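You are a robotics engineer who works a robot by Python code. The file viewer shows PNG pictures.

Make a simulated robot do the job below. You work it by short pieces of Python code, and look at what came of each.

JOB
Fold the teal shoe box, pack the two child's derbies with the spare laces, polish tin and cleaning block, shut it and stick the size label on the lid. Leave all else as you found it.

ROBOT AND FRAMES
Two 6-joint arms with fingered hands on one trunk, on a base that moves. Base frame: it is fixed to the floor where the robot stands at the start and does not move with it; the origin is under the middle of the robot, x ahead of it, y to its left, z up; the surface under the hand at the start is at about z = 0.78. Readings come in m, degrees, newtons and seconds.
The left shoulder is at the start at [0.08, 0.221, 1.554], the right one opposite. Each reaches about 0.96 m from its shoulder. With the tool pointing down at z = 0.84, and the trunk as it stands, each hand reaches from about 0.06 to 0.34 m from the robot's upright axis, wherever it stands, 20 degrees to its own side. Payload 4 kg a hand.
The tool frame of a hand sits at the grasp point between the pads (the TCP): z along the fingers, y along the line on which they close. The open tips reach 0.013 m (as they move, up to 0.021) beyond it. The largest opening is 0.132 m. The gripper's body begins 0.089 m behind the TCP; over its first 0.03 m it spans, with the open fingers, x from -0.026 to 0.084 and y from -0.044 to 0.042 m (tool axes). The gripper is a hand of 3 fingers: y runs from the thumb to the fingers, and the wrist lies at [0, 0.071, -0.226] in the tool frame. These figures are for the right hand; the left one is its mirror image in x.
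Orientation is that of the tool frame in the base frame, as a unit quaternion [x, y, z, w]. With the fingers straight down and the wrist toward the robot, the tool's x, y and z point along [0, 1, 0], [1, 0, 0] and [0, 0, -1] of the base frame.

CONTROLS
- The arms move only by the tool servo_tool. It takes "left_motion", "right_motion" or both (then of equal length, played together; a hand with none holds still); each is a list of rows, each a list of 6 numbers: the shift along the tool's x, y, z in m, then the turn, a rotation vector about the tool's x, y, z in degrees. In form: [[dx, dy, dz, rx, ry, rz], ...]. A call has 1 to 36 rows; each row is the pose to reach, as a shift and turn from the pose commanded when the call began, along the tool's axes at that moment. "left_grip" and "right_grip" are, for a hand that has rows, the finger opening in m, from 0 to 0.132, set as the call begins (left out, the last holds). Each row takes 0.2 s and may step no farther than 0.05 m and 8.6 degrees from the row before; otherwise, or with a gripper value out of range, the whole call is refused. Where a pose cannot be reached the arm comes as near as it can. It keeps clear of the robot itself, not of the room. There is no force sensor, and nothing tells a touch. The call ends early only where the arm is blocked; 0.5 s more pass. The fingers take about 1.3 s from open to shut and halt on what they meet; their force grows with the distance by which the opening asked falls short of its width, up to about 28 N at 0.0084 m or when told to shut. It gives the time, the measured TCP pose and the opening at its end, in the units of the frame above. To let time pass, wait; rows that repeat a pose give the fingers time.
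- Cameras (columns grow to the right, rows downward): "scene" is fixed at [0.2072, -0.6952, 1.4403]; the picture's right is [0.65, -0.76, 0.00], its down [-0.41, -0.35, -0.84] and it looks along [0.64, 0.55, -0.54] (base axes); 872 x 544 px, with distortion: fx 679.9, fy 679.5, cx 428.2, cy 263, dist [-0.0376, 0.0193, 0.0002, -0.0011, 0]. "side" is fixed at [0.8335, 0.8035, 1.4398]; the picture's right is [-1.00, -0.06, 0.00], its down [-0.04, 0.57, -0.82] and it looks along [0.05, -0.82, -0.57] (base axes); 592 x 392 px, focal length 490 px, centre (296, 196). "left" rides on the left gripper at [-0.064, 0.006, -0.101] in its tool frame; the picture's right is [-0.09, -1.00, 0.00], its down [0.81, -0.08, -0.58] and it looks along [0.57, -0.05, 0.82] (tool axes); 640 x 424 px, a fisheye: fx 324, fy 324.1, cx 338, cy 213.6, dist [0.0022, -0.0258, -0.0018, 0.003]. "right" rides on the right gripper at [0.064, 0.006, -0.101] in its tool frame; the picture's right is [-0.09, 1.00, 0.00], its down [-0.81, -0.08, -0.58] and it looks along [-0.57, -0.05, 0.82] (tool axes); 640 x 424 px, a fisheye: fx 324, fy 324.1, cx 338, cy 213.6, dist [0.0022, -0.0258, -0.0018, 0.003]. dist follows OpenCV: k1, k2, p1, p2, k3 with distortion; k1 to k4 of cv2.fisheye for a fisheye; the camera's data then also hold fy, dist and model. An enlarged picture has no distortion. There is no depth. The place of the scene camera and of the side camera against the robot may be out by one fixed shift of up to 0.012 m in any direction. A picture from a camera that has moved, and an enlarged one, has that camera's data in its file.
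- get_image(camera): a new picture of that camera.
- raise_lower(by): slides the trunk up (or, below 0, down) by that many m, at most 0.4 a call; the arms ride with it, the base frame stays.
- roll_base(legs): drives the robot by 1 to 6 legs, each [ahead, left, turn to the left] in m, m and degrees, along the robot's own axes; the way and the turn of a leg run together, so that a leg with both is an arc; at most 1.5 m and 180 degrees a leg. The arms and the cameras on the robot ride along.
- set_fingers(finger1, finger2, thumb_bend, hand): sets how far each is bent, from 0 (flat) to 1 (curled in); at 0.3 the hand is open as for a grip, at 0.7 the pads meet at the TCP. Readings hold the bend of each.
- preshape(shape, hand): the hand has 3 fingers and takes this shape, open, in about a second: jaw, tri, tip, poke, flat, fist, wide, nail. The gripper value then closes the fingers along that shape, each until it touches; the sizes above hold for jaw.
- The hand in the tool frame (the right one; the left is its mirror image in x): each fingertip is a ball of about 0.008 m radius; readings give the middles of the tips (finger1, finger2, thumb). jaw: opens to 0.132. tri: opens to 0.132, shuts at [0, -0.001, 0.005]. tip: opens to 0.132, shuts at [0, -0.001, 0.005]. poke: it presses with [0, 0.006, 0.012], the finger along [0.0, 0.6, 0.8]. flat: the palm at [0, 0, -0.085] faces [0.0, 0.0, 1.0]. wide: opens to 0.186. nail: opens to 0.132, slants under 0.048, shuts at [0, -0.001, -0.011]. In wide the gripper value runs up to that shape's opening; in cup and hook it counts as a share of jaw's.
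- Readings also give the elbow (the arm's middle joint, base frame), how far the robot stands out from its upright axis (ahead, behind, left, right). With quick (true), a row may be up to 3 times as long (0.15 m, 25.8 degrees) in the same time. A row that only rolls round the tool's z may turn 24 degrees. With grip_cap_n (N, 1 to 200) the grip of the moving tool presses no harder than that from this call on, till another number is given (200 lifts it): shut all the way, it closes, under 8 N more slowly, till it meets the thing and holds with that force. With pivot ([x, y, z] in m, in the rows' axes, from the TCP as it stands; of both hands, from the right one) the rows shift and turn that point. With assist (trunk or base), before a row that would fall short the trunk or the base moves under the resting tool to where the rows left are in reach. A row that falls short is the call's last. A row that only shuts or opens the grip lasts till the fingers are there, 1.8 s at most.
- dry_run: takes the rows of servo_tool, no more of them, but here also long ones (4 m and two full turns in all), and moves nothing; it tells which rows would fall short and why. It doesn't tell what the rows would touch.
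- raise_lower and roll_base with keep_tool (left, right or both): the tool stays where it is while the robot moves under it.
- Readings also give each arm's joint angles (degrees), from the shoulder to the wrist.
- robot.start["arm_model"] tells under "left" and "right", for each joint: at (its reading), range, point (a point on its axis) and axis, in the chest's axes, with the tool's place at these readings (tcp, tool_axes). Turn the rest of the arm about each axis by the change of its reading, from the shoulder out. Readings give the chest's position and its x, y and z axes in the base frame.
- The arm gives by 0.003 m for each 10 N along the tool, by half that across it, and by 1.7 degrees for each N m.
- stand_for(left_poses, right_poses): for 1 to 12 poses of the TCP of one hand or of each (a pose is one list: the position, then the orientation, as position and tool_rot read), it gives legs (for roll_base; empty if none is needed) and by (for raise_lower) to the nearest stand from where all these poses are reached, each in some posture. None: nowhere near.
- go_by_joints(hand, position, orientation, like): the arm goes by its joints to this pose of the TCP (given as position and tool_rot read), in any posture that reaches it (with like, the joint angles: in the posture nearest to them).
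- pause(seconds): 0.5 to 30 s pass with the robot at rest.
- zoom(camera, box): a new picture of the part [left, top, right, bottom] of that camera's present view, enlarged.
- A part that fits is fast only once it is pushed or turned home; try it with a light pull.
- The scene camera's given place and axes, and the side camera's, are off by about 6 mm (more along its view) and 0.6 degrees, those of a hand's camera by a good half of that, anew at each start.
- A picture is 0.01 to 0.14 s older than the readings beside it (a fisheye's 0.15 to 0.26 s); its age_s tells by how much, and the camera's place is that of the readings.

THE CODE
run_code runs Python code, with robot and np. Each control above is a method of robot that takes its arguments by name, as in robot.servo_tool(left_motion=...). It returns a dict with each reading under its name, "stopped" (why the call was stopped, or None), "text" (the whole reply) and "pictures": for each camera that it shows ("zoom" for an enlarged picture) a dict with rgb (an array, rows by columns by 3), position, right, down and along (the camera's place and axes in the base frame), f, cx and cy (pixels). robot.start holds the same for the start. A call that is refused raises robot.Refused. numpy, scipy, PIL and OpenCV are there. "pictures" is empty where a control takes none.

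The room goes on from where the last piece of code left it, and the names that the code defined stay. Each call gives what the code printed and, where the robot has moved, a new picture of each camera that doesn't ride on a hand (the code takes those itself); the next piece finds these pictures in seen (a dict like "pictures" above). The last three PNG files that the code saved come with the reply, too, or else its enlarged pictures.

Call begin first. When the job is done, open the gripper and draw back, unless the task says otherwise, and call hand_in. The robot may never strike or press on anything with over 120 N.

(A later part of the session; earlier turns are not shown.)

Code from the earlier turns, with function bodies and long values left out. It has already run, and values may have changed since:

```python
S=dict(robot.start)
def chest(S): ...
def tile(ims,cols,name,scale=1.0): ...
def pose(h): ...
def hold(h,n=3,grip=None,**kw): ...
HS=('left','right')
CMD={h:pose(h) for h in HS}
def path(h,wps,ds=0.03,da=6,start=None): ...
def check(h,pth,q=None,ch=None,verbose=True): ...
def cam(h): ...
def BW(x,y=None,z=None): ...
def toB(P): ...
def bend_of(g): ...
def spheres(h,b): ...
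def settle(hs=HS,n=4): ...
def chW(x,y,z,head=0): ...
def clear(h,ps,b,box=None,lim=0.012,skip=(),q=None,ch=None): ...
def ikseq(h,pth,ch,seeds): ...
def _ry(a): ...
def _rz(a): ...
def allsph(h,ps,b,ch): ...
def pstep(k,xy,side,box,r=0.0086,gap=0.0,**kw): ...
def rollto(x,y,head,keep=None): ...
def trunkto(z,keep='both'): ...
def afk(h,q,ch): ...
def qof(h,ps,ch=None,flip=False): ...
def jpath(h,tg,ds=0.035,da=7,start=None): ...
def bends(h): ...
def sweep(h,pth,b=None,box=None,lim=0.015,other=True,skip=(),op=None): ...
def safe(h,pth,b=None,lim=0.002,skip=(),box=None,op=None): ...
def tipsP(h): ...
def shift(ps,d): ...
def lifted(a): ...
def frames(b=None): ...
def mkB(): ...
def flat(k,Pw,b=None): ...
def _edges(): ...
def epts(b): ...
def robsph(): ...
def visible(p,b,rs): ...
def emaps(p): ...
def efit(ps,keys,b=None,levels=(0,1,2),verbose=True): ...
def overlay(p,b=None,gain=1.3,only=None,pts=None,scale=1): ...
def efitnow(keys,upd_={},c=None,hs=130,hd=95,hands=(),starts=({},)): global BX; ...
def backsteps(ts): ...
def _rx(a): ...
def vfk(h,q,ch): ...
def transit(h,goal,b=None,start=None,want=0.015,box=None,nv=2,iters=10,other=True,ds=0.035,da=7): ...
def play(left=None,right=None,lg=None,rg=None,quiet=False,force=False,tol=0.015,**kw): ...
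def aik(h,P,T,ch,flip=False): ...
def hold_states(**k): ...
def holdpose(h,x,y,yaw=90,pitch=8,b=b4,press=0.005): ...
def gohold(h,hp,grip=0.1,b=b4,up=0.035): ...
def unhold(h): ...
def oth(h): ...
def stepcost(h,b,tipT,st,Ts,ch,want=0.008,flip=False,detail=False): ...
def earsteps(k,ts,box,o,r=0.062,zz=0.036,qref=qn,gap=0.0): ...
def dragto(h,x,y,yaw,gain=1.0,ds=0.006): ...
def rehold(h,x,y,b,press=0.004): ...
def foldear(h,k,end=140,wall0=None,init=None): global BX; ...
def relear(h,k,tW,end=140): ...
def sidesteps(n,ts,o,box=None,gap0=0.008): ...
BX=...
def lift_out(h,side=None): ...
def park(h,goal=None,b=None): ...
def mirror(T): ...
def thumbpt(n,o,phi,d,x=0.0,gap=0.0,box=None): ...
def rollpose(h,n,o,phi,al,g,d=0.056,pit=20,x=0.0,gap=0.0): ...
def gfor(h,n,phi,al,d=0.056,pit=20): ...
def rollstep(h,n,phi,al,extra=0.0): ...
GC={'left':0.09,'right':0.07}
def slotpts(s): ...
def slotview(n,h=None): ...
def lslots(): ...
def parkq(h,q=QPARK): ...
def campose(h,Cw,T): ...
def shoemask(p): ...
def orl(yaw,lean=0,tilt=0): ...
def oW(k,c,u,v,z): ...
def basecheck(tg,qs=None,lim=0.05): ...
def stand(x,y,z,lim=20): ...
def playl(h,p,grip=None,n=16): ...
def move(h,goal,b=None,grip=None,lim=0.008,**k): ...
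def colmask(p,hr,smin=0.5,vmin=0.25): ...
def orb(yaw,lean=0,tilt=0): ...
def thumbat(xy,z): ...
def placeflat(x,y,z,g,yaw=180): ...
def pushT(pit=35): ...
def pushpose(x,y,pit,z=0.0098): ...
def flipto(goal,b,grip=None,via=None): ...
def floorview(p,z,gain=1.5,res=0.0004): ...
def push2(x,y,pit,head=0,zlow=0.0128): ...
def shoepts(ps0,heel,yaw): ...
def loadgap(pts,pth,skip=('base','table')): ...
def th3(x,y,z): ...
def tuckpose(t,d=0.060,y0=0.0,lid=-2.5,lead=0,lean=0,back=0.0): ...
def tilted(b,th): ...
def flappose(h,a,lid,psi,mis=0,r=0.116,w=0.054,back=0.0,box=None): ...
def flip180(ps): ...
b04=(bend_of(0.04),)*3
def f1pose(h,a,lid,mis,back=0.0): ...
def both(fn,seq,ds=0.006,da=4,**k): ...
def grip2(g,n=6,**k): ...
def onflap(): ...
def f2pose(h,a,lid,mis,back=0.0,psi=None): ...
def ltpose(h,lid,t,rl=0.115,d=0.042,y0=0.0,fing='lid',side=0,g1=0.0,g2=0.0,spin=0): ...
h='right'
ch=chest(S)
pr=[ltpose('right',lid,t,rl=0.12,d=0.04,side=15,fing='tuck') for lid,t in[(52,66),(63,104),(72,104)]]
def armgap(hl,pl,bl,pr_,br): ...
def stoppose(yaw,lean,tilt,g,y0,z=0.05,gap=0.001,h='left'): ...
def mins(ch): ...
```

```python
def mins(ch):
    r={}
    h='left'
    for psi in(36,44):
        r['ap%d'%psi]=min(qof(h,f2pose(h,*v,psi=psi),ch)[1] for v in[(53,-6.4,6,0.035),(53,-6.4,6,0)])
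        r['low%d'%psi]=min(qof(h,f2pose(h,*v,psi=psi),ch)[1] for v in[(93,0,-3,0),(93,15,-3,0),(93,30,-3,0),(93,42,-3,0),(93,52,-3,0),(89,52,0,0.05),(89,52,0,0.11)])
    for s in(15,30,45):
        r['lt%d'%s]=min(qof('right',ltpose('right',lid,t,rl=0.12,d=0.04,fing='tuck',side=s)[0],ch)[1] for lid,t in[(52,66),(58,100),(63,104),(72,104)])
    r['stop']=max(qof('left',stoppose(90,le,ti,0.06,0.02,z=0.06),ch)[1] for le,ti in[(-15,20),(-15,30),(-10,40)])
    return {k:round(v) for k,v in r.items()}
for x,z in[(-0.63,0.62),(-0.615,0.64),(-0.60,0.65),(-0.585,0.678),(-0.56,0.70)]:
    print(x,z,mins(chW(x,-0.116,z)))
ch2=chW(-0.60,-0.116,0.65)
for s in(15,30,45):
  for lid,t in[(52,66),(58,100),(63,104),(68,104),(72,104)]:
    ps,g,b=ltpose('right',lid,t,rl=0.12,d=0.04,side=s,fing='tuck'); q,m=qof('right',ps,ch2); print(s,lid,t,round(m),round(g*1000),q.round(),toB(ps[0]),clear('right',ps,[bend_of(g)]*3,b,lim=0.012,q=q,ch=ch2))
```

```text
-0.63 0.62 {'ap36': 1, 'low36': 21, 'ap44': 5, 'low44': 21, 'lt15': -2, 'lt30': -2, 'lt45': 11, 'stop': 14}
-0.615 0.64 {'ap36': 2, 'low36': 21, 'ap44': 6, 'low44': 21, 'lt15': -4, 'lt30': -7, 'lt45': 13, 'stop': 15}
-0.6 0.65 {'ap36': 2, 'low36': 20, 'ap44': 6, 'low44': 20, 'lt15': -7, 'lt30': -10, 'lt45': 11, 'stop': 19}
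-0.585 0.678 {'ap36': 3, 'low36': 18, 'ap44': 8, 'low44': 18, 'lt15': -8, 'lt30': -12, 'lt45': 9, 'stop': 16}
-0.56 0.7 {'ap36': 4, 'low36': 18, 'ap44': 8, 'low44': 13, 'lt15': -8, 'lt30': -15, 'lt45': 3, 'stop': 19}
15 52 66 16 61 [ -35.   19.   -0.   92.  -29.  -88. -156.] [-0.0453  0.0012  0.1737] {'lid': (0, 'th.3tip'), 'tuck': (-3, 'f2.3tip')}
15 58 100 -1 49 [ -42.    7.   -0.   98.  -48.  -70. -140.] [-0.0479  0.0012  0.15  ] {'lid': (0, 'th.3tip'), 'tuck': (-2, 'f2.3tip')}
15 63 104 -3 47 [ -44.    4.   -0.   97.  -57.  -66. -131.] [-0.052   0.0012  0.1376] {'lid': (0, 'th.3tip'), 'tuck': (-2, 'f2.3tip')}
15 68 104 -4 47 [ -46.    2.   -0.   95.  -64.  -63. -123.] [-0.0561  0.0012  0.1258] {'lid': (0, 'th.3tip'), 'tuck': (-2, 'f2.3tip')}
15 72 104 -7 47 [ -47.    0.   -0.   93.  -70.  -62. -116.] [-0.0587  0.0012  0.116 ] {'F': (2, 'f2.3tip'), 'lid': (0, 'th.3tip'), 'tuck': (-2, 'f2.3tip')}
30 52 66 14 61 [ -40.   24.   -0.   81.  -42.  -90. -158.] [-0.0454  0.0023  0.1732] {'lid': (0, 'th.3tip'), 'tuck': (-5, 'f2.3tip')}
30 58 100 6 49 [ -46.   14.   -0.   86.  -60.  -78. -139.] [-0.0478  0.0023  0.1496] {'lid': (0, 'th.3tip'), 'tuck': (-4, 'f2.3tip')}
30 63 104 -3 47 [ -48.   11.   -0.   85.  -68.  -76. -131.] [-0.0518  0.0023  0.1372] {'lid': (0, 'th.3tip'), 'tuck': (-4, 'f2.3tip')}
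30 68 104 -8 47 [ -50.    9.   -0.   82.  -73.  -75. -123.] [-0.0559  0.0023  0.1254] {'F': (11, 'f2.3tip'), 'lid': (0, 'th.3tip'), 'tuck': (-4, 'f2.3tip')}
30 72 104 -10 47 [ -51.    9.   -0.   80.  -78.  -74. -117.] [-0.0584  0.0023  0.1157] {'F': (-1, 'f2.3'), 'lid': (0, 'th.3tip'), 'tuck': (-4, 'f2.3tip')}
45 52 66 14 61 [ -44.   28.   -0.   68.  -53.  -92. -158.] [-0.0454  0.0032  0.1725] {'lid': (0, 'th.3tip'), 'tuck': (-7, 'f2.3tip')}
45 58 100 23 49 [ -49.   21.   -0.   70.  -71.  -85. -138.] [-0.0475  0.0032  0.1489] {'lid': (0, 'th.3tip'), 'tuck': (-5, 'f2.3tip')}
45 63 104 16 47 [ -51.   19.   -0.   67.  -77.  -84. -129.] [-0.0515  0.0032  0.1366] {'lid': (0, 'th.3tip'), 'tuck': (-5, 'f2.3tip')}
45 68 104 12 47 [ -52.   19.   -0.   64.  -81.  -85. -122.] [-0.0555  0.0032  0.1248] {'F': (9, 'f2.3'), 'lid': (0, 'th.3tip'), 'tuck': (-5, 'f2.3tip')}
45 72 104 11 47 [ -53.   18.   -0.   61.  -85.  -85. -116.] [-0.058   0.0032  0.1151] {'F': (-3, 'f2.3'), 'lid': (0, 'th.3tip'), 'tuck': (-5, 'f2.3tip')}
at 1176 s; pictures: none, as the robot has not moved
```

```python
def mins(ch):
    r={}
    for psi in(36,44):
        r['ap%d'%psi]=min(qof(h,f2pose(h,*v,psi=psi),ch)[1] for h in HS for v in[(53,-6.4,6,0.035),(53,-6.4,6,0)])
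        r['low%d'%psi]=min(qof(h,f2pose(h,*v,psi=psi),ch)[1] for h in HS for v in[(93,0,-3,0),(93,15,-3,0),(93,30,-3,0),(93,42,-3,0),(93,52,-3,0),(89,52,0,0.05),(89,52,0,0.11)])
    for s in(-10,0,10):
        r['lt%d'%s]=min(qof('right',ltpose('right',lid,t,rl=0.12,d=0.04,fing='tuck',side=s,y0=-0.02)[0],ch)[1] for lid,t in[(52,66),(58,100),(63,104),(72,104)])
    r['stop']=max(qof('left',stoppose(90,le,ti,0.10,0.02,z=0.06),ch)[1] for le,ti in[(-15,20),(-15,30),(-10,40)])
    return {k:round(v) for k,v in r.items()}
for y in(-0.116,-0.07,-0.16):
  for x,z in[(-0.63,0.62),(-0.615,0.64),(-0.60,0.66),(-0.585,0.678)]:
    print(x,y,z,mins(chW(x,y,z)))
```

```text
-0.63 -0.116 0.62 {'ap36': 1, 'low36': 21, 'ap44': 5, 'low44': 20, 'lt-10': 11, 'lt0': 5, 'lt10': 0, 'stop': 14}
-0.615 -0.116 0.64 {'ap36': 2, 'low36': 20, 'ap44': 6, 'low44': 20, 'lt-10': 10, 'lt0': 6, 'lt10': -1, 'stop': 15}
-0.6 -0.116 0.66 {'ap36': 3, 'low36': 18, 'ap44': 7, 'low44': 20, 'lt-10': 8, 'lt0': 4, 'lt10': 0, 'stop': 15}
-0.585 -0.116 0.678 {'ap36': 3, 'low36': 17, 'ap44': 8, 'low44': 17, 'lt-10': 5, 'lt0': 1, 'lt10': -1, 'stop': 16}
-0.63 -0.07 0.62 {'ap36': -2, 'low36': 11, 'ap44': 2, 'low44': 12, 'lt-10': 11, 'lt0': 9, 'lt10': 6, 'stop': 9}
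-0.615 -0.07 0.64 {'ap36': -1, 'low36': 10, 'ap44': 3, 'low44': 5, 'lt-10': 11, 'lt0': 10, 'lt10': 6, 'stop': 11}
-0.6 -0.07 0.66 {'ap36': -1, 'low36': 4, 'ap44': 3, 'low44': -1, 'lt-10': 12, 'lt0': 8, 'lt10': 5, 'stop': 11}
-0.585 -0.07 0.678 {'ap36': 0, 'low36': -5, 'ap44': 4, 'low44': -7, 'lt-10': 12, 'lt0': 6, 'lt10': 2, 'stop': 12}
-0.63 -0.16 0.62 {'ap36': -2, 'low36': 9, 'ap44': 2, 'low44': 11, 'lt-10': 4, 'lt0': 0, 'lt10': -3, 'stop': 15}
-0.615 -0.16 0.64 {'ap36': -2, 'low36': 7, 'ap44': 2, 'low44': 4, 'lt-10': 6, 'lt0': -2, 'lt10': -4, 'stop': 16}
-0.6 -0.16 0.66 {'ap36': -1, 'low36': 3, 'ap44': 3, 'low44': -2, 'lt-10': 4, 'lt0': -1, 'lt10': -8, 'stop': 16}
-0.585 -0.16 0.678 {'ap36': 0, 'low36': -7, 'ap44': 4, 'low44': -8, 'lt-10': 2, 'lt0': -2, 'lt10': -9, 'stop': 17}
at 1176 s; pictures: none, as the robot has not moved
```

```python
A0={'left':BX['dL'],'right':BX['dR']}
P_={}
for h in HS:
    g=f2pose(h,A0[h],-6.4,4,back=0.045)
    P_[h]=transit(h,g,b04,iters=14); safe(h,P_[h],b04,lim=0.006)
n=max(len(p) for p in P_.values()); print(n)
play(left=P_['left'],right=P_['right'])
settle(HS,2)
efitnow(['x','y','yaw','lid','tuck','dL','dR'],c=BW(0.03,0,0.14),hs=150,hd=110,hands=HS)
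```

```text
sweep left n 6 mg 11 {}
sweep right n 6 mg 9 {}
6
left at [0.0315 0.1628 0.2458] err mm [ 1.   0.1 -1.4] deg 0.2 w 0.0391
right at [ 0.0319 -0.1677  0.2463] err mm [-1.3 -1.2 -0.6] deg 0.1 w 0.0386
settle {'left': [-0.5, 1.1, -0.2], 'right': [-1.1, -0.4, 0.1]}
efit {'x': -0.0293, 'y': -0.1138, 'yaw': 0.4, 'lid': -6.4, 'tuck': 65.6, 'dL': 68.8, 'dR': 49.2} score 739
at 1182 s; pictures: scene, side, a.png, b.png, c.png
```

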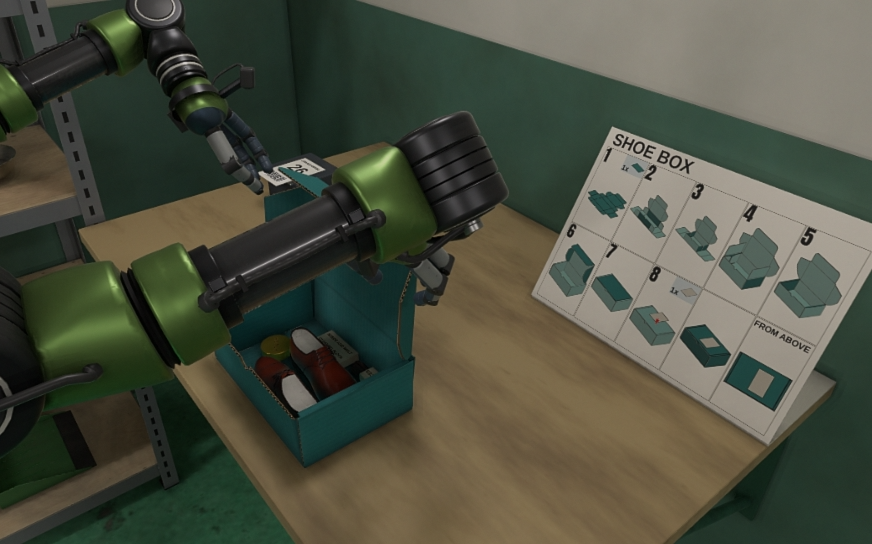

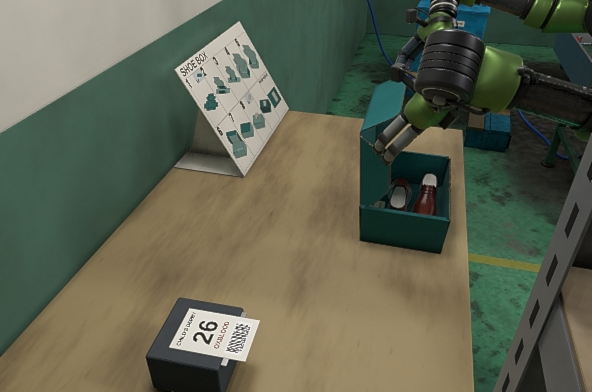

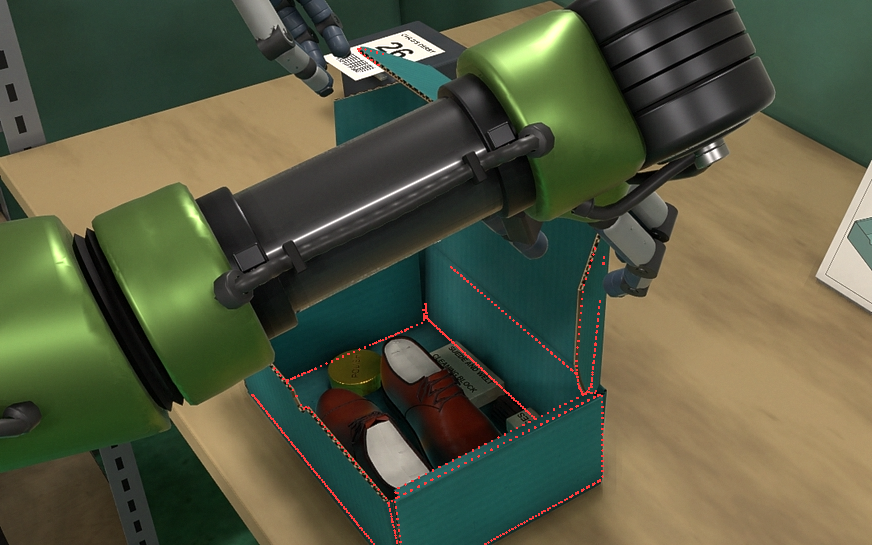

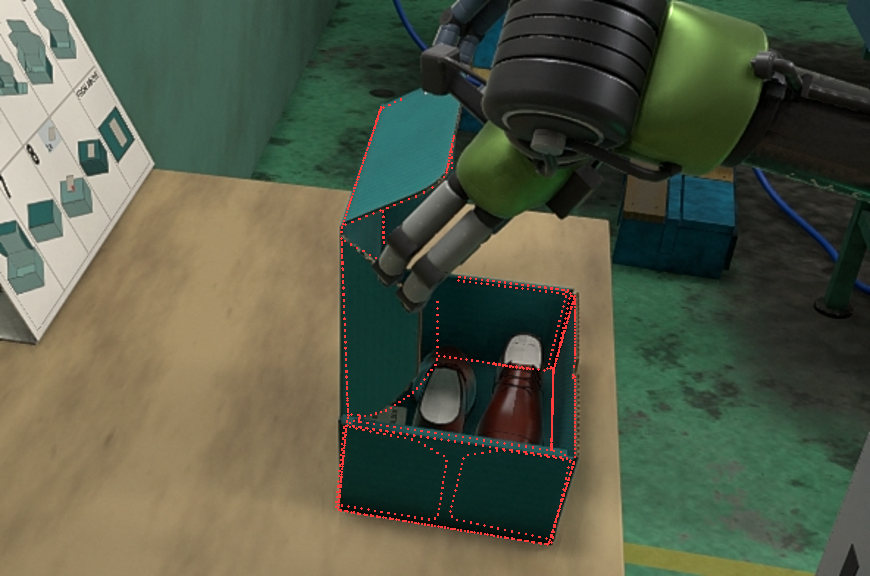

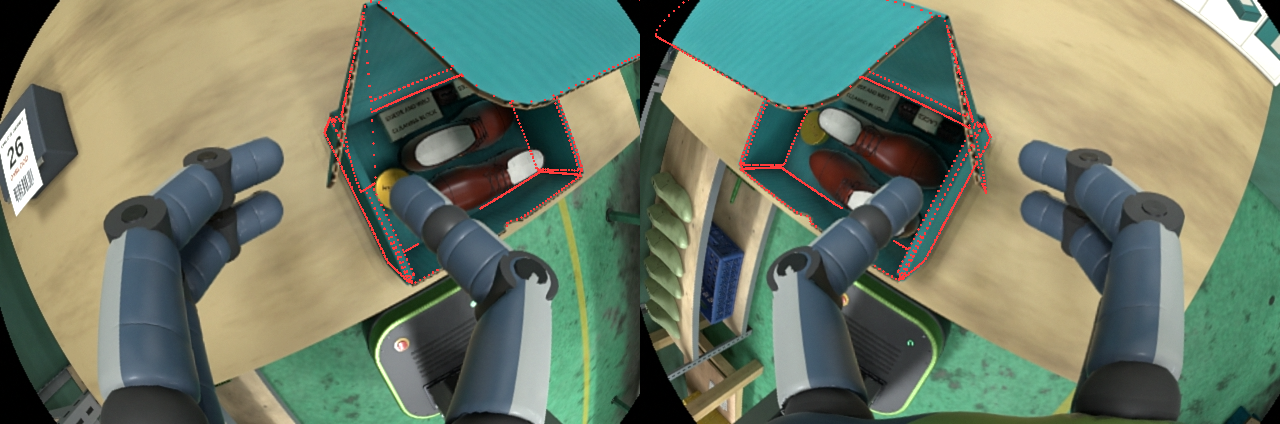

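```python
BX.update(dL=54,dR=51,x=-0.0285,y=-0.1138,yaw=0.2); A0={'left':54,'right':51}
both(lambda h,m,bk:f2pose(h,A0[h],-6.4,m,back=bk),[(4,0.02),(4,0.0)],ds=0.01)
onflap()
grip2(0.0,n=6); onflap()
tile([overlay(cam(h)) for h in HS],2,'c.png')
```

```text
left at [0.0501 0.1505 0.208 ] err mm [ 0.4  0.4 -0.4] deg 0.4 w 0.0391
right at [ 0.0505 -0.1527  0.2084] err mm [-0.9 -0.2  0.2] deg 0.3 w 0.0386
left [[120.9, 45.9, -30.0], [108.5, 65.5, -27.5], [115.7, 52.2, 28.4]]
right [[122.8, 47.1, -28.2], [108.7, 66.5, -26.9], [116.3, 53.3, 30.4]]
w 0.0002 0.0
left [[121.2, 44.7, -5.9], [107.0, 64.5, -4.8], [115.2, 54.7, 8.1]]
right [[123.2, 45.6, -6.3], [108.9, 65.0, -7.8], [116.6, 55.2, 6.6]]
at 1187 s; pictures: scene, side, c.png
```

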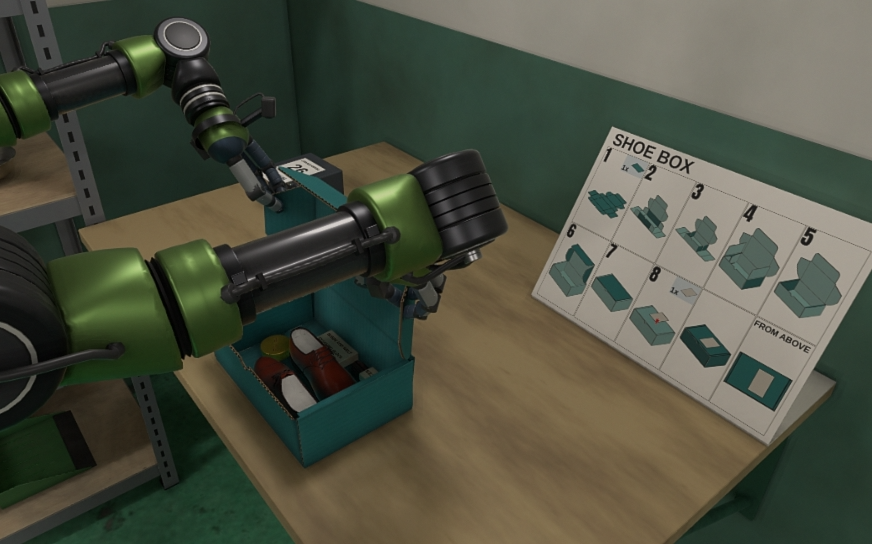

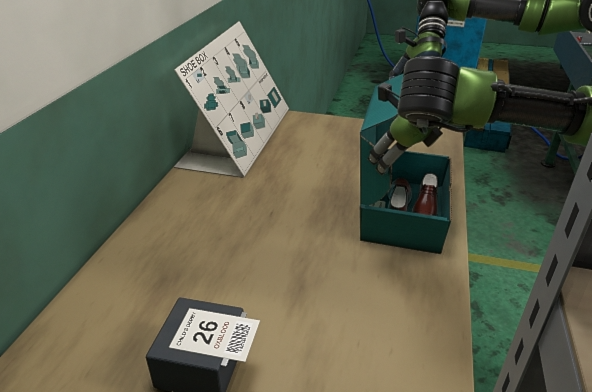

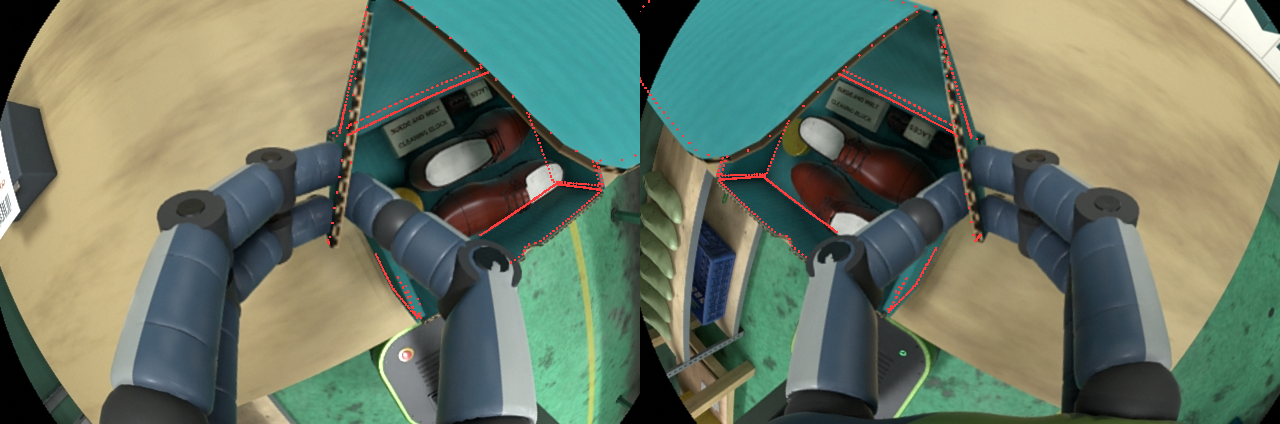

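```python
both(f2pose,[(75,-3,3),(93,0,1)])
BX.update(dL=91,dR=91,lid=0); onflap()
efitnow(['x','y','yaw','lid','dL','dR'],c=BW(0.03,0,0.12),hs=150,hd=110,hands=HS); onflap()
```

```text
left at [0.0248 0.1143 0.2042] err mm [-0.6  0.3  0.2] deg 0.1 w 0.0002
right at [ 0.0255 -0.114   0.2047] err mm [ 0.  -0.   0.7] deg 0.3 w 0.0
left [[123.7, 44.9, -5.4], [108.6, 64.6, -3.6], [116.9, 55.1, 9.4]]
right [[123.6, 43.7, -6.9], [109.6, 64.2, -6.7], [117.4, 54.7, 7.8]]
efit {'x': -0.0325, 'y': -0.1161, 'yaw': 0.4, 'lid': -2.1, 'dL': 90.6, 'dR': 89.9} score 666
left [[122.1, 45.0, -7.2], [106.3, 64.1, -5.4], [114.9, 54.8, 7.6]]
right [[122.0, 44.8, -4.0], [107.3, 64.8, -3.4], [115.4, 55.2, 10.9]]
at 1189 s; pictures: scene, side, a.png, b.png, c.png
```

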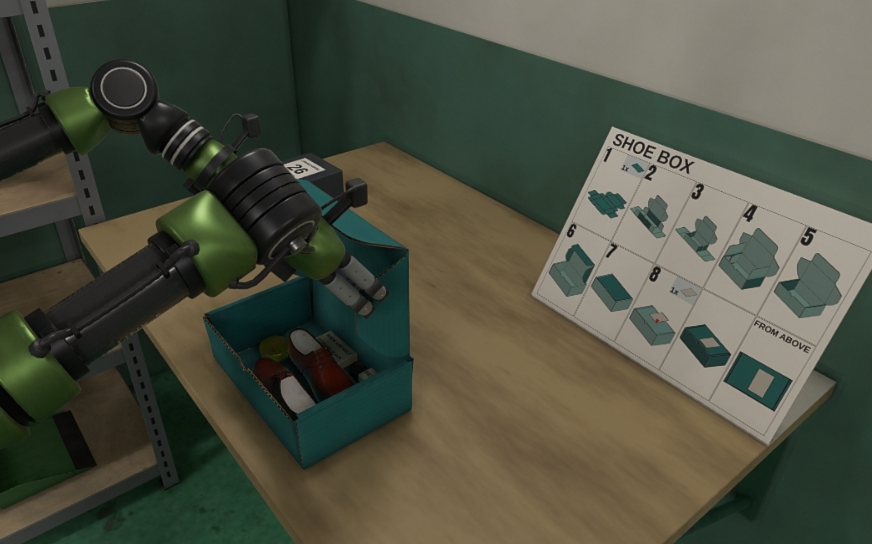

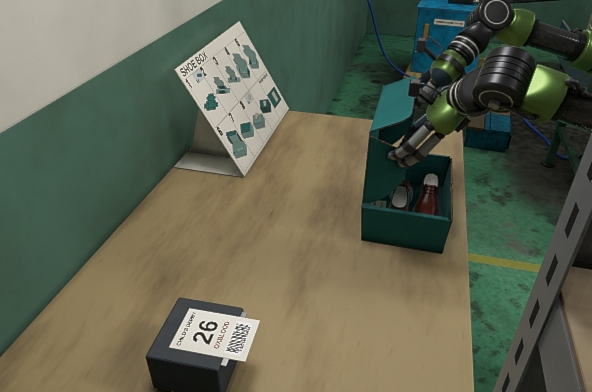

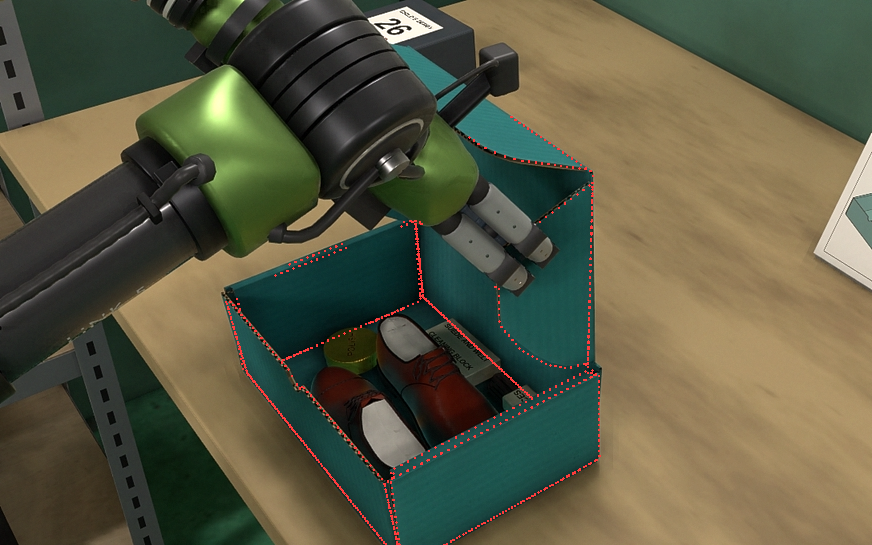

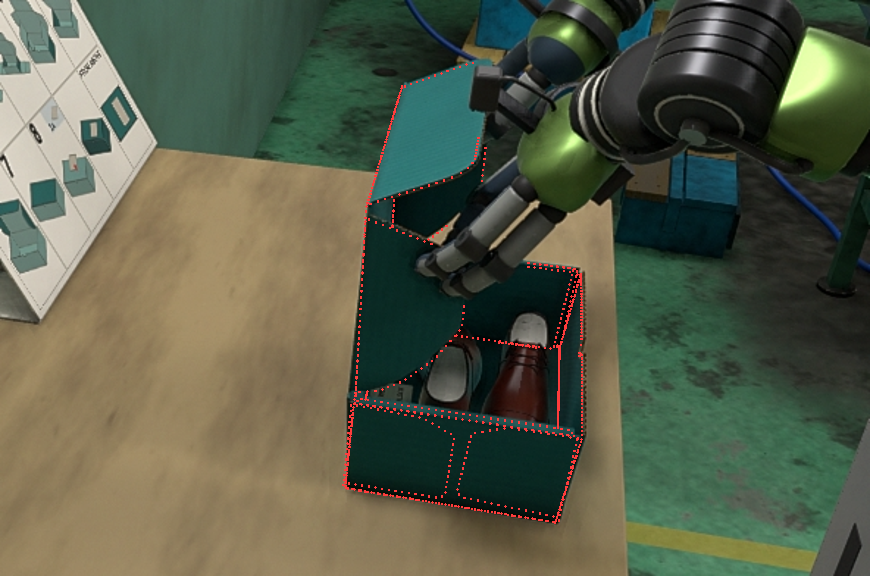

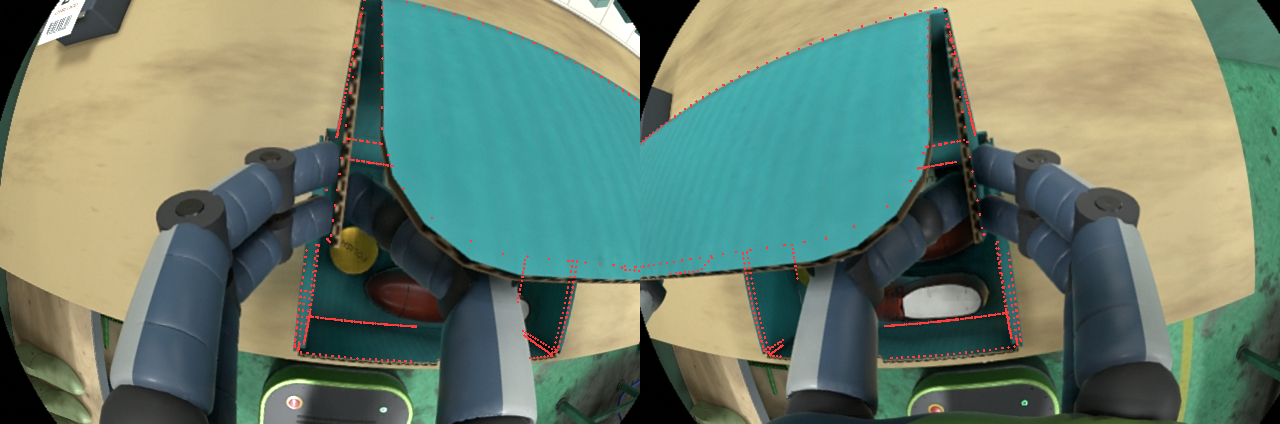

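```python
BX.update(x=-0.031,y=-0.1145,yaw=0.2)
both(f2pose,[(94,5,1),(94,15,1),(94,25,1)])
BX.update(dL=91,dR=91,lid=24); onflap()
efitnow(['x','y','yaw','lid','dL','dR'],c=BW(0.0,0,0.10),hs=140,hd=100,hands=HS); onflap()
```

```text
left at [-0.0208  0.1137  0.1708] err mm [-1.   0.7  1.8] deg 0.3 w 0.0002
right at [-0.021 -0.114  0.17 ] err mm [-1.3 -1.   1. ] deg 0.1 w 0.0
left [[124.8, 46.7, -5.1], [109.4, 66.1, -3.0], [117.8, 56.4, 9.9]]
right [[123.7, 47.7, -6.3], [109.2, 66.9, -6.7], [117.2, 57.3, 7.7]]
efit {'x': -0.0325, 'y': -0.116, 'yaw': 0.3, 'lid': 24.0, 'dL': 97.5, 'dR': 92.1} score 661
left [[124.1, 44.1, -11.6], [108.7, 63.6, -11.7], [117.2, 55.5, 2.1]]
right [[123.1, 46.4, -5.6], [108.7, 65.6, -6.3], [116.7, 56.2, 8.2]]
at 1192 s; pictures: scene, side, a.png, b.png, c.png
```

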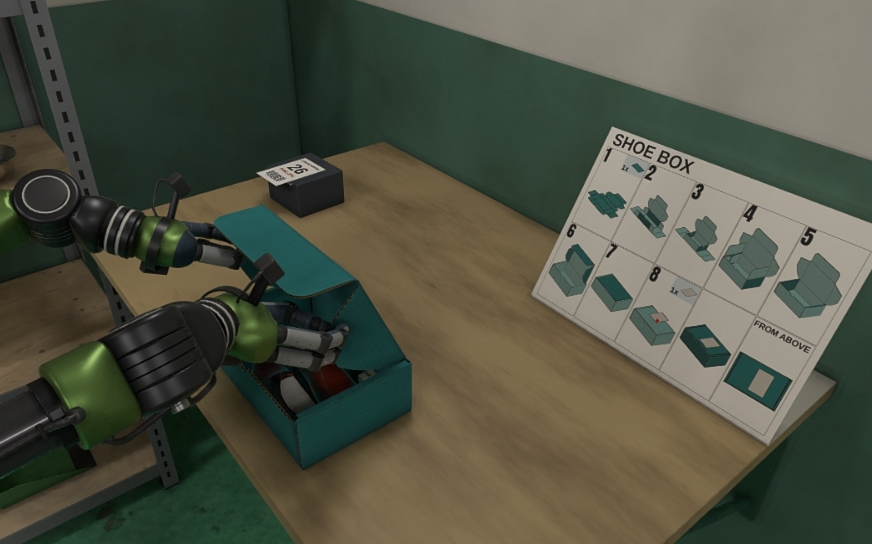

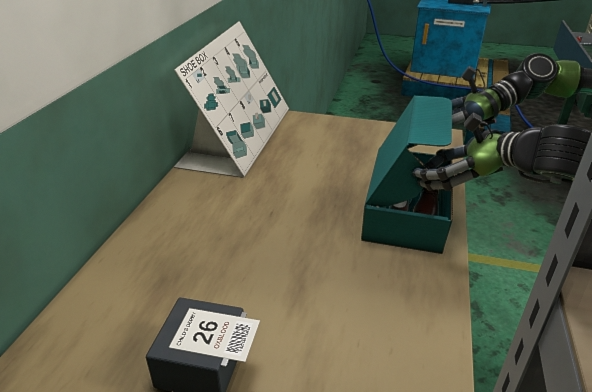

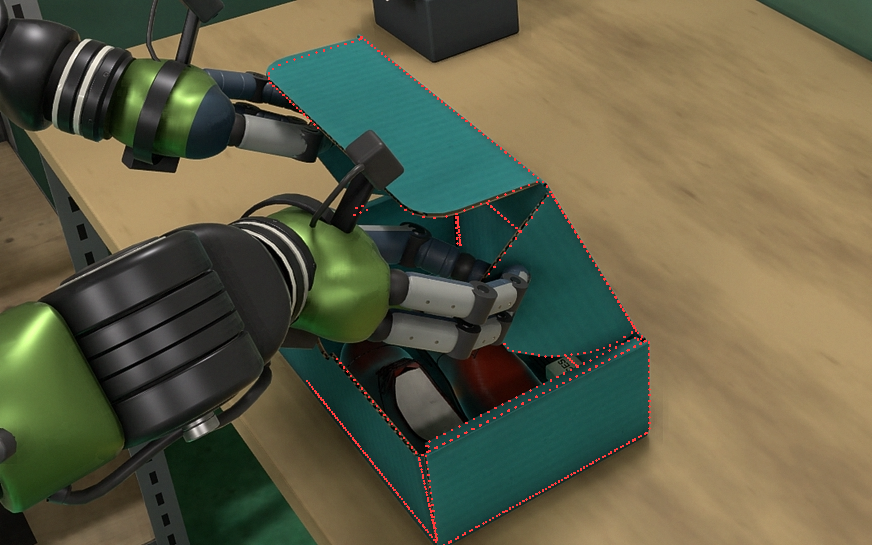

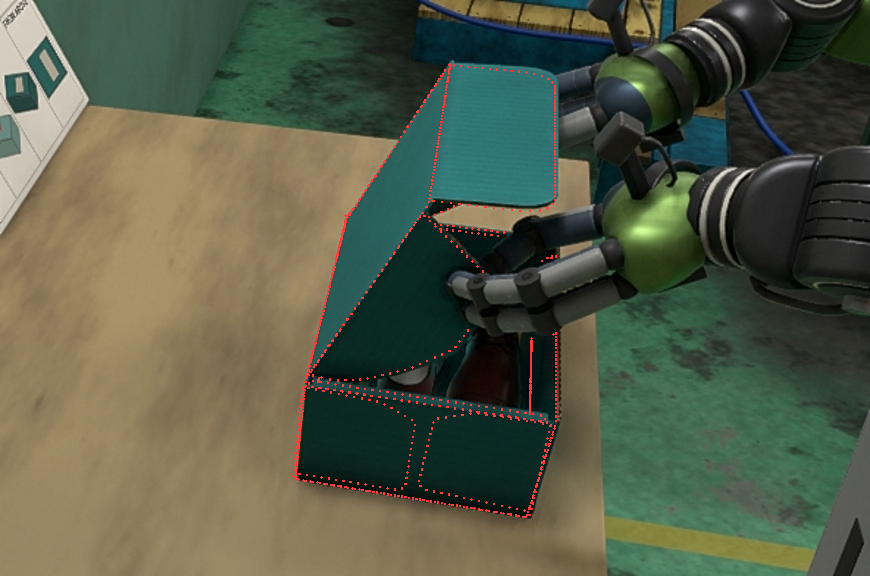

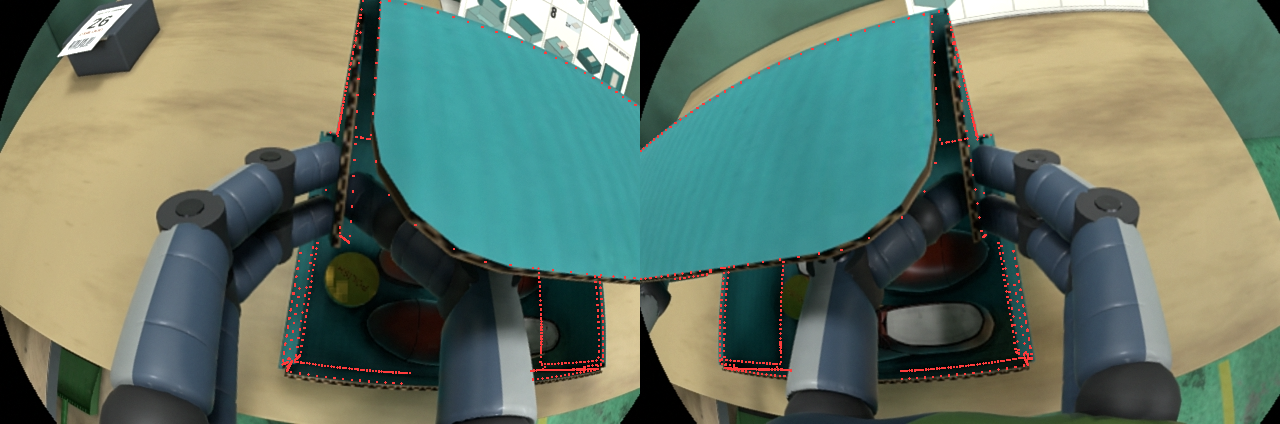

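```python
BX.update(x=-0.032,y=-0.1145,yaw=0.2,dL=92,dR=92)
both(f2pose,[(94,34,1),(94,42,1)],ds=0.005)
print([ (pose(h)[0]-CMD[h][0]).round(4) for h in HS])
both(f2pose,[(93,48,1),(92,53,1)],ds=0.004)
BX.update(dL=91,dR=91,lid=52); onflap()
efitnow(['x','y','yaw','lid','tuck'],c=BW(0.0,0,0.09),hs=120,hd=80,hands=HS); onflap()
```

```text
left at [-0.0409  0.1134  0.1356] err mm [-0.9  0.4  0.1] deg 0.2 w 0.0002
right at [-0.04   -0.113   0.1359] err mm [ 0.  -0.   0.4] deg 0.3 w 0.0
[array([-0.0008,  0.0006,  0.0001]), array([ 0.    , -0.    ,  0.0004])]
left at [-0.0492  0.1152  0.1119] err mm [-1.6  0.2  0.7] deg 0.3 w 0.0002
right at [-0.0496 -0.1155  0.1115] err mm [-2.  -0.5  0.3] deg 0.2 w 0.0
left [[122.9, 47.0, -5.3], [109.0, 66.2, -4.7], [117.4, 57.1, 8.6]]
right [[124.5, 48.4, -6.2], [109.5, 66.9, -8.4], [117.5, 57.8, 6.3]]
efit {'x': -0.0325, 'y': -0.1163, 'yaw': 0.4, 'lid': 52.5, 'tuck': 62.2} score 560
left [[122.5, 45.2, -7.1], [108.8, 64.6, -6.5], [117.2, 55.4, 6.7]]
right [[124.9, 47.2, -4.2], [110.1, 65.9, -6.4], [118.0, 56.7, 8.2]]
at 1197 s; pictures: scene, side, a.png, b.png, c.png
```

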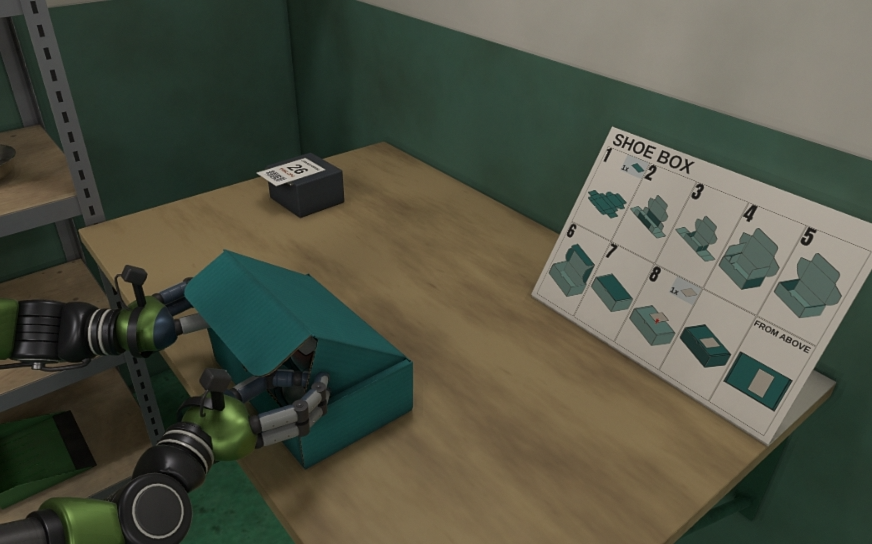

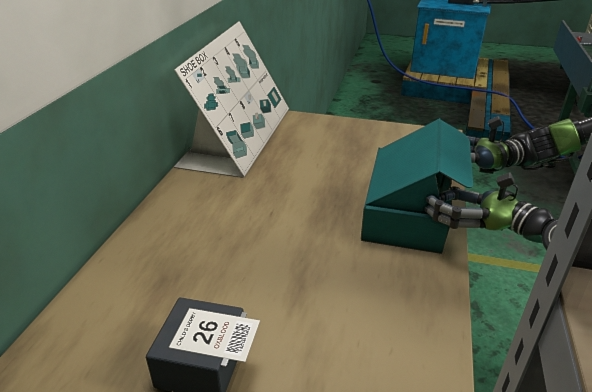

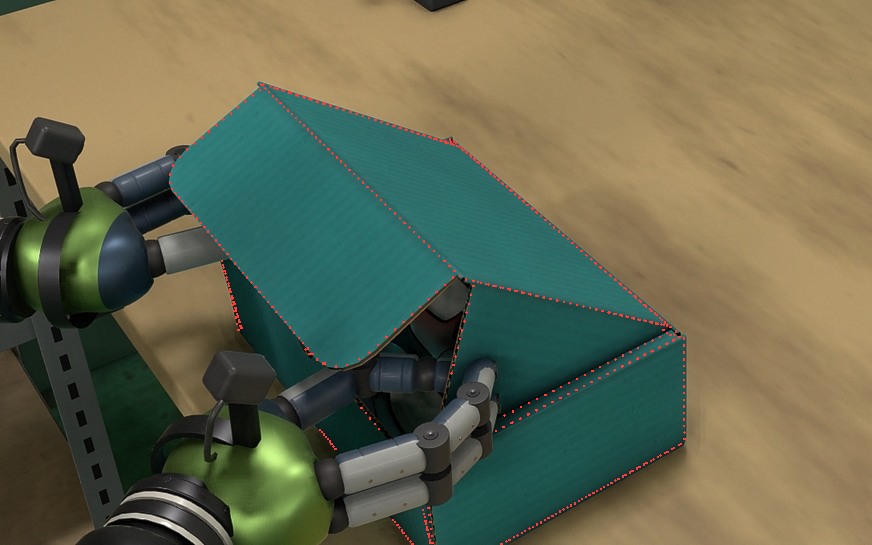

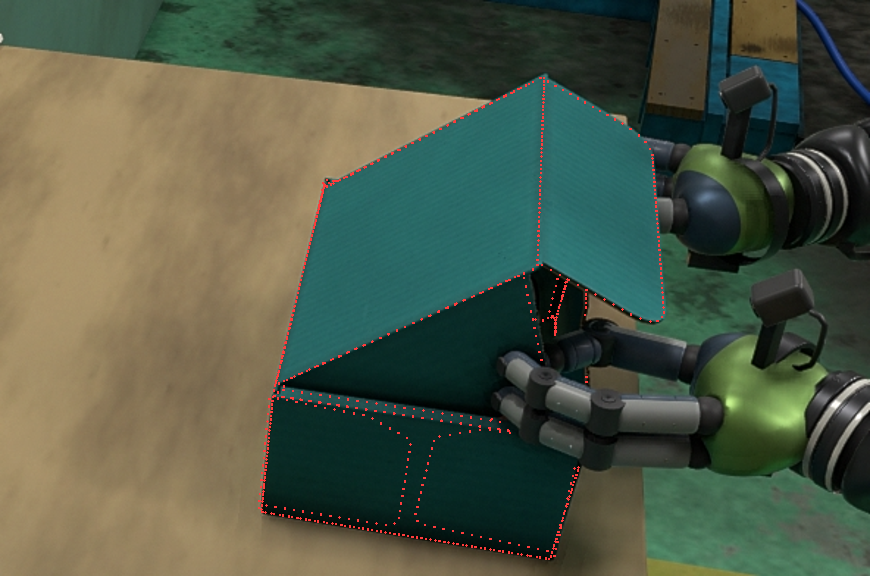

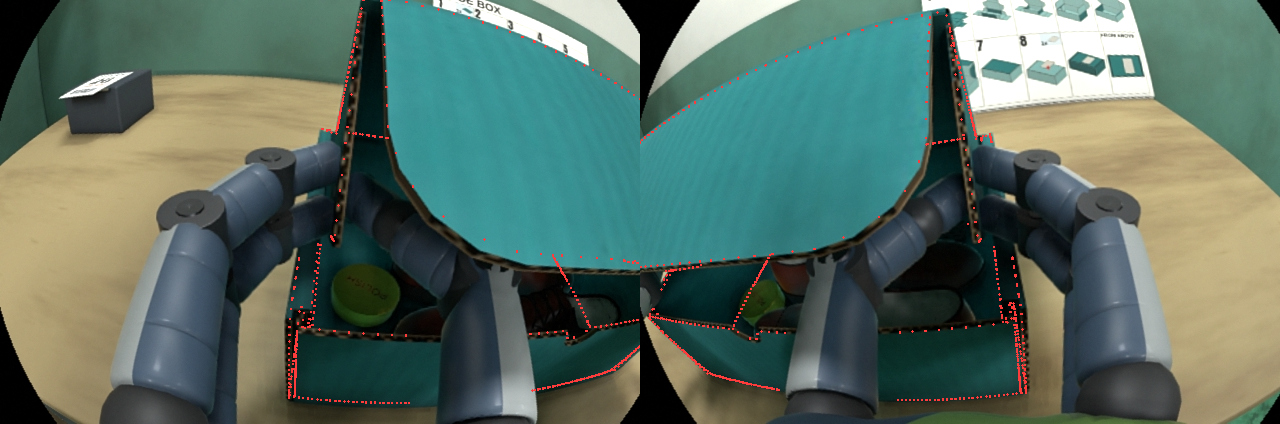

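```python
BX.update(x=-0.0325,y=-0.1150,yaw=0.3,dL=90,dR=89.5)
both(f2pose,[(90.5,53,0)],ds=0.004)
hold('right',5,grip=0.03); GC['right']=0.03
b03=[bend_of(0.03)]*3
pth=path('right',[f2pose('right',90,53,0,back=k) for k in(0.05,0.12)],0.015,5)
sweep('right',pth,b03)
play(right=pth)
efitnow(['x','y','yaw','lid','tuck'],c=BW(0.0,0,0.09),hs=120,hd=80,hands=HS); onflap()
```

```text
left at [-0.0478  0.1167  0.1108] err mm [-0.1  0.2 -0.4] deg 0.1 w 0.0002
right at [-0.0474 -0.1162  0.1104] err mm [ 0.2  0.3 -0.8] deg 0.5 w 0.0
sweep right n 9 mg 21 {'eFR': (14, 'f2.3tip', 0), 'oR': (9, 'f2.3tip', 0), 'sR': (9, 'f2.3tip', 0), 'iR': (14, 'f2.3tip', 0), 'dR': (12, 'f2.3tip', 0), 'F': (15, 'f2.3tip', 3)}
right at [-0.1677 -0.1167  0.1126] err mm [-0.1  0.3 -0.7] deg 0.3 w 0.0315
efit {'x': -0.0325, 'y': -0.1163, 'yaw': 0.9, 'lid': 53.1, 'tuck': 62.6} score 683
left [[121.5, 44.2, -6.7], [107.6, 63.8, -7.2], [116.0, 55.0, 6.3]]
right [[220.4, 116.9, -19.1], [206.3, 134.8, -18.0], [214.3, 125.2, 28.9]]
at 1202 s; pictures: scene, side, a.png, b.png, c.png
```

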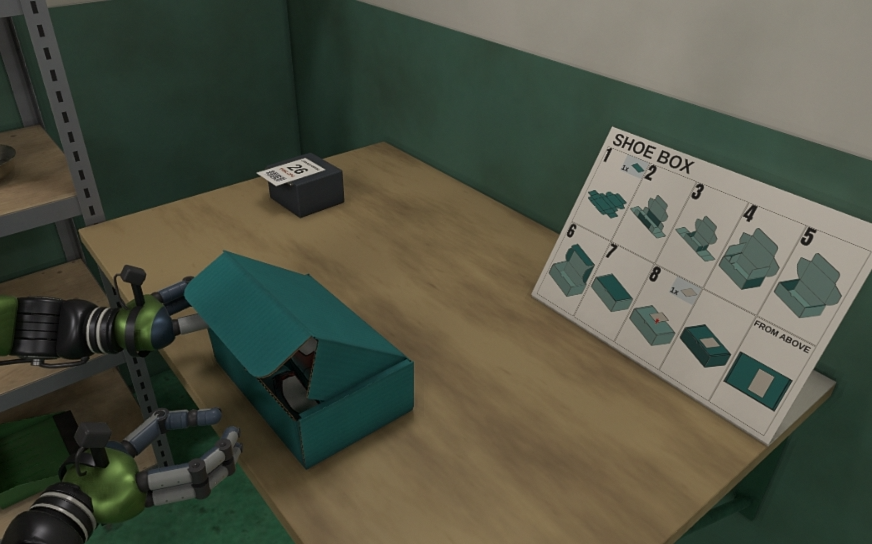

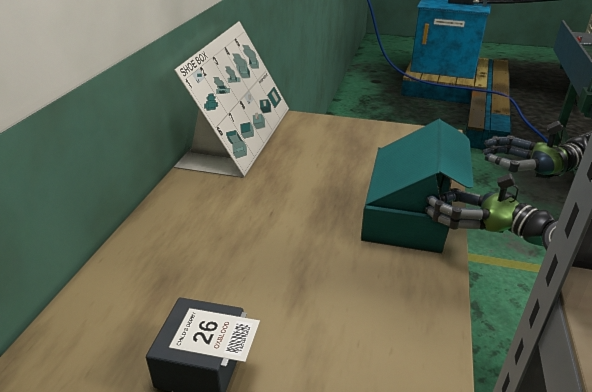

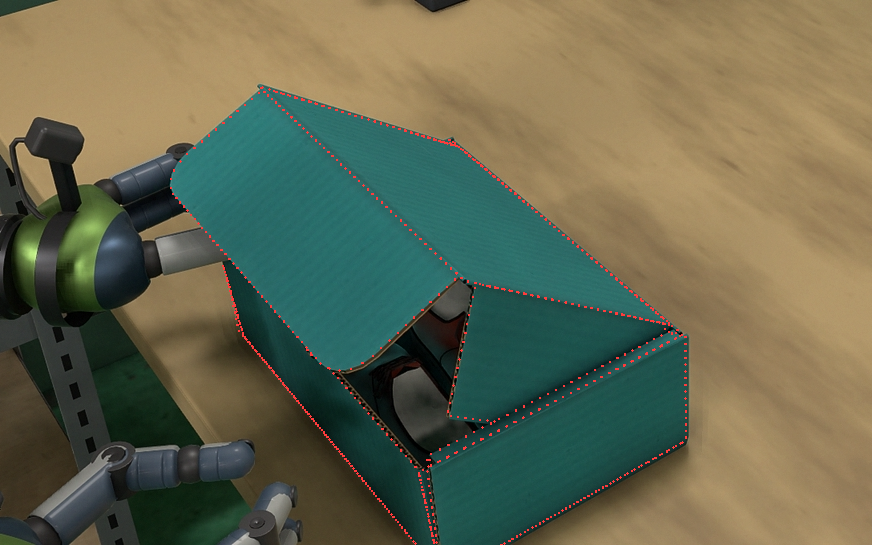

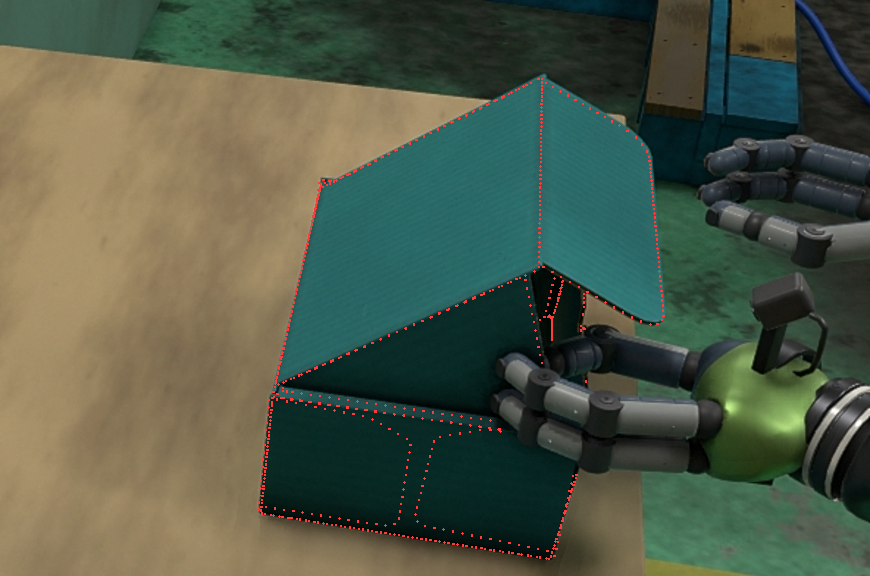

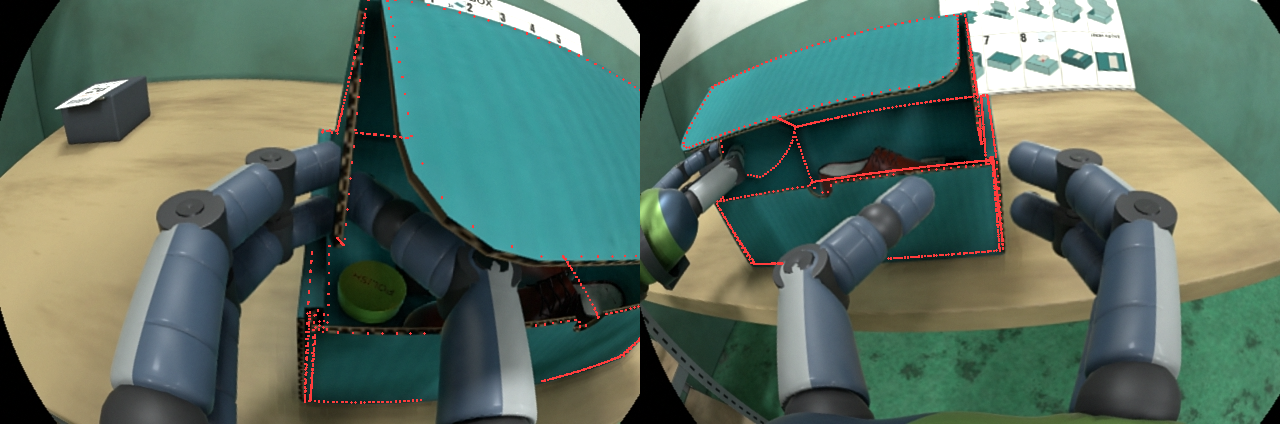

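```python
BX.update(y=-0.1150,yaw=0.6,tuck=63.5)
LT=dict(rl=0.12,d=0.04,fing='tuck',side=-3,y0=-0.02)
def backz(ps,k): return (ps[0]-ps[1][:,2]*k,ps[1])
ps,g,b=ltpose('right',53,63.5,g2=0.004,**LT); print(g,qof('right',ps))
goal=backz(ps,0.05); print(qof('right',goal),toB(goal[0]))
bg=[bend_of(g)]*3
print(np.round(S['right_joint angles']))
via=(BW(-0.20,-0.22,0.22),CMD['right'][1]); print(qof('right',via))
p1=path('right',[via]); sweep('right',p1,b03)
p2=transit('right',goal,bg,start=via,iters=16,want=0.03,nv=3); sweep('right',p2,bg,lim=0.04)
for p in p2[::3]: print(toB(p[0]),qof('right',p)[0].round(),round(qof('right',p)[1]))
check('right',p1+p2)
```

```text
0.06336744857572302 (array([ -19.7607,   29.2911,   -0.    ,   73.0518,   -8.0171,  -71.7865, -159.3665]), np.float64(12.633454217078196))
(array([ -19.2713,   31.7057,   -0.    ,   77.3881,   -7.5151,  -78.4122, -160.7923]), np.float64(11.207731910671754)) [-0.0404 -0.0229  0.2236]
[ -9. -16.   0.  79. 126. -41. -44.]
(array([ 21.0172, -25.6008,   0.    , 104.967 ,  94.8229, -61.8767, -10.8193]), np.float64(-9.032149507500291))
sweep right n 6 mg -9 {}
sweep right n 39 mg -7 {'tuck': (30, 'th.3tip', 33), 'lid': (29, 'th.3tip', 32)}
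[-0.1949 -0.2126  0.2239] [ 20. -25.   0. 106.  90. -62. -13.] -7
[-0.1817 -0.1925  0.2328] [ 18. -23.   0. 108.  77. -63. -21.] -1
[-0.1709 -0.1744  0.2382] [ 15. -21.   0. 110.  63. -63. -29.] 5
[-0.1617 -0.1607  0.24  ] [ 13. -19.   0. 112.  50. -64. -37.] 10
[-0.153  -0.1536  0.2394] [ 11. -16.   0. 114.  36. -65. -45.] 14
[-0.1141 -0.1348  0.2424] [  7.  -5.   0. 112.  27. -83. -40.] 23
[-0.0896 -0.1108  0.2495] [  4.   5.   0. 107.  22. -93. -47.] 22
[-0.0798 -0.0874  0.2494] [  1.  11.   0. 102.  16. -94. -65.] 21
[-0.0742 -0.0711  0.2496] [ -2.  16.  -0.  97.  11. -95. -83.] 20
[-0.0704 -0.0631  0.2529] [  -5.   22.   -0.   92.    6.  -96. -101.] 19
[-0.0676 -0.0509  0.2457] [  -9.   26.   -0.   88.    2.  -93. -118.] 22
[-0.0621 -0.0385  0.2333] [ -13.   28.   -0.   84.   -2.  -88. -134.] 27
[-0.051  -0.0294  0.2253] [ -17.   30.   -0.   80.   -5.  -82. -150.] 22
check right n 45 margin 11@44 err 0.0000 maxstep 9 [ -19.   32.    0.   77.   -7.  -78. -161.]
at 1202 s; pictures: none, as the robot has not moved
```

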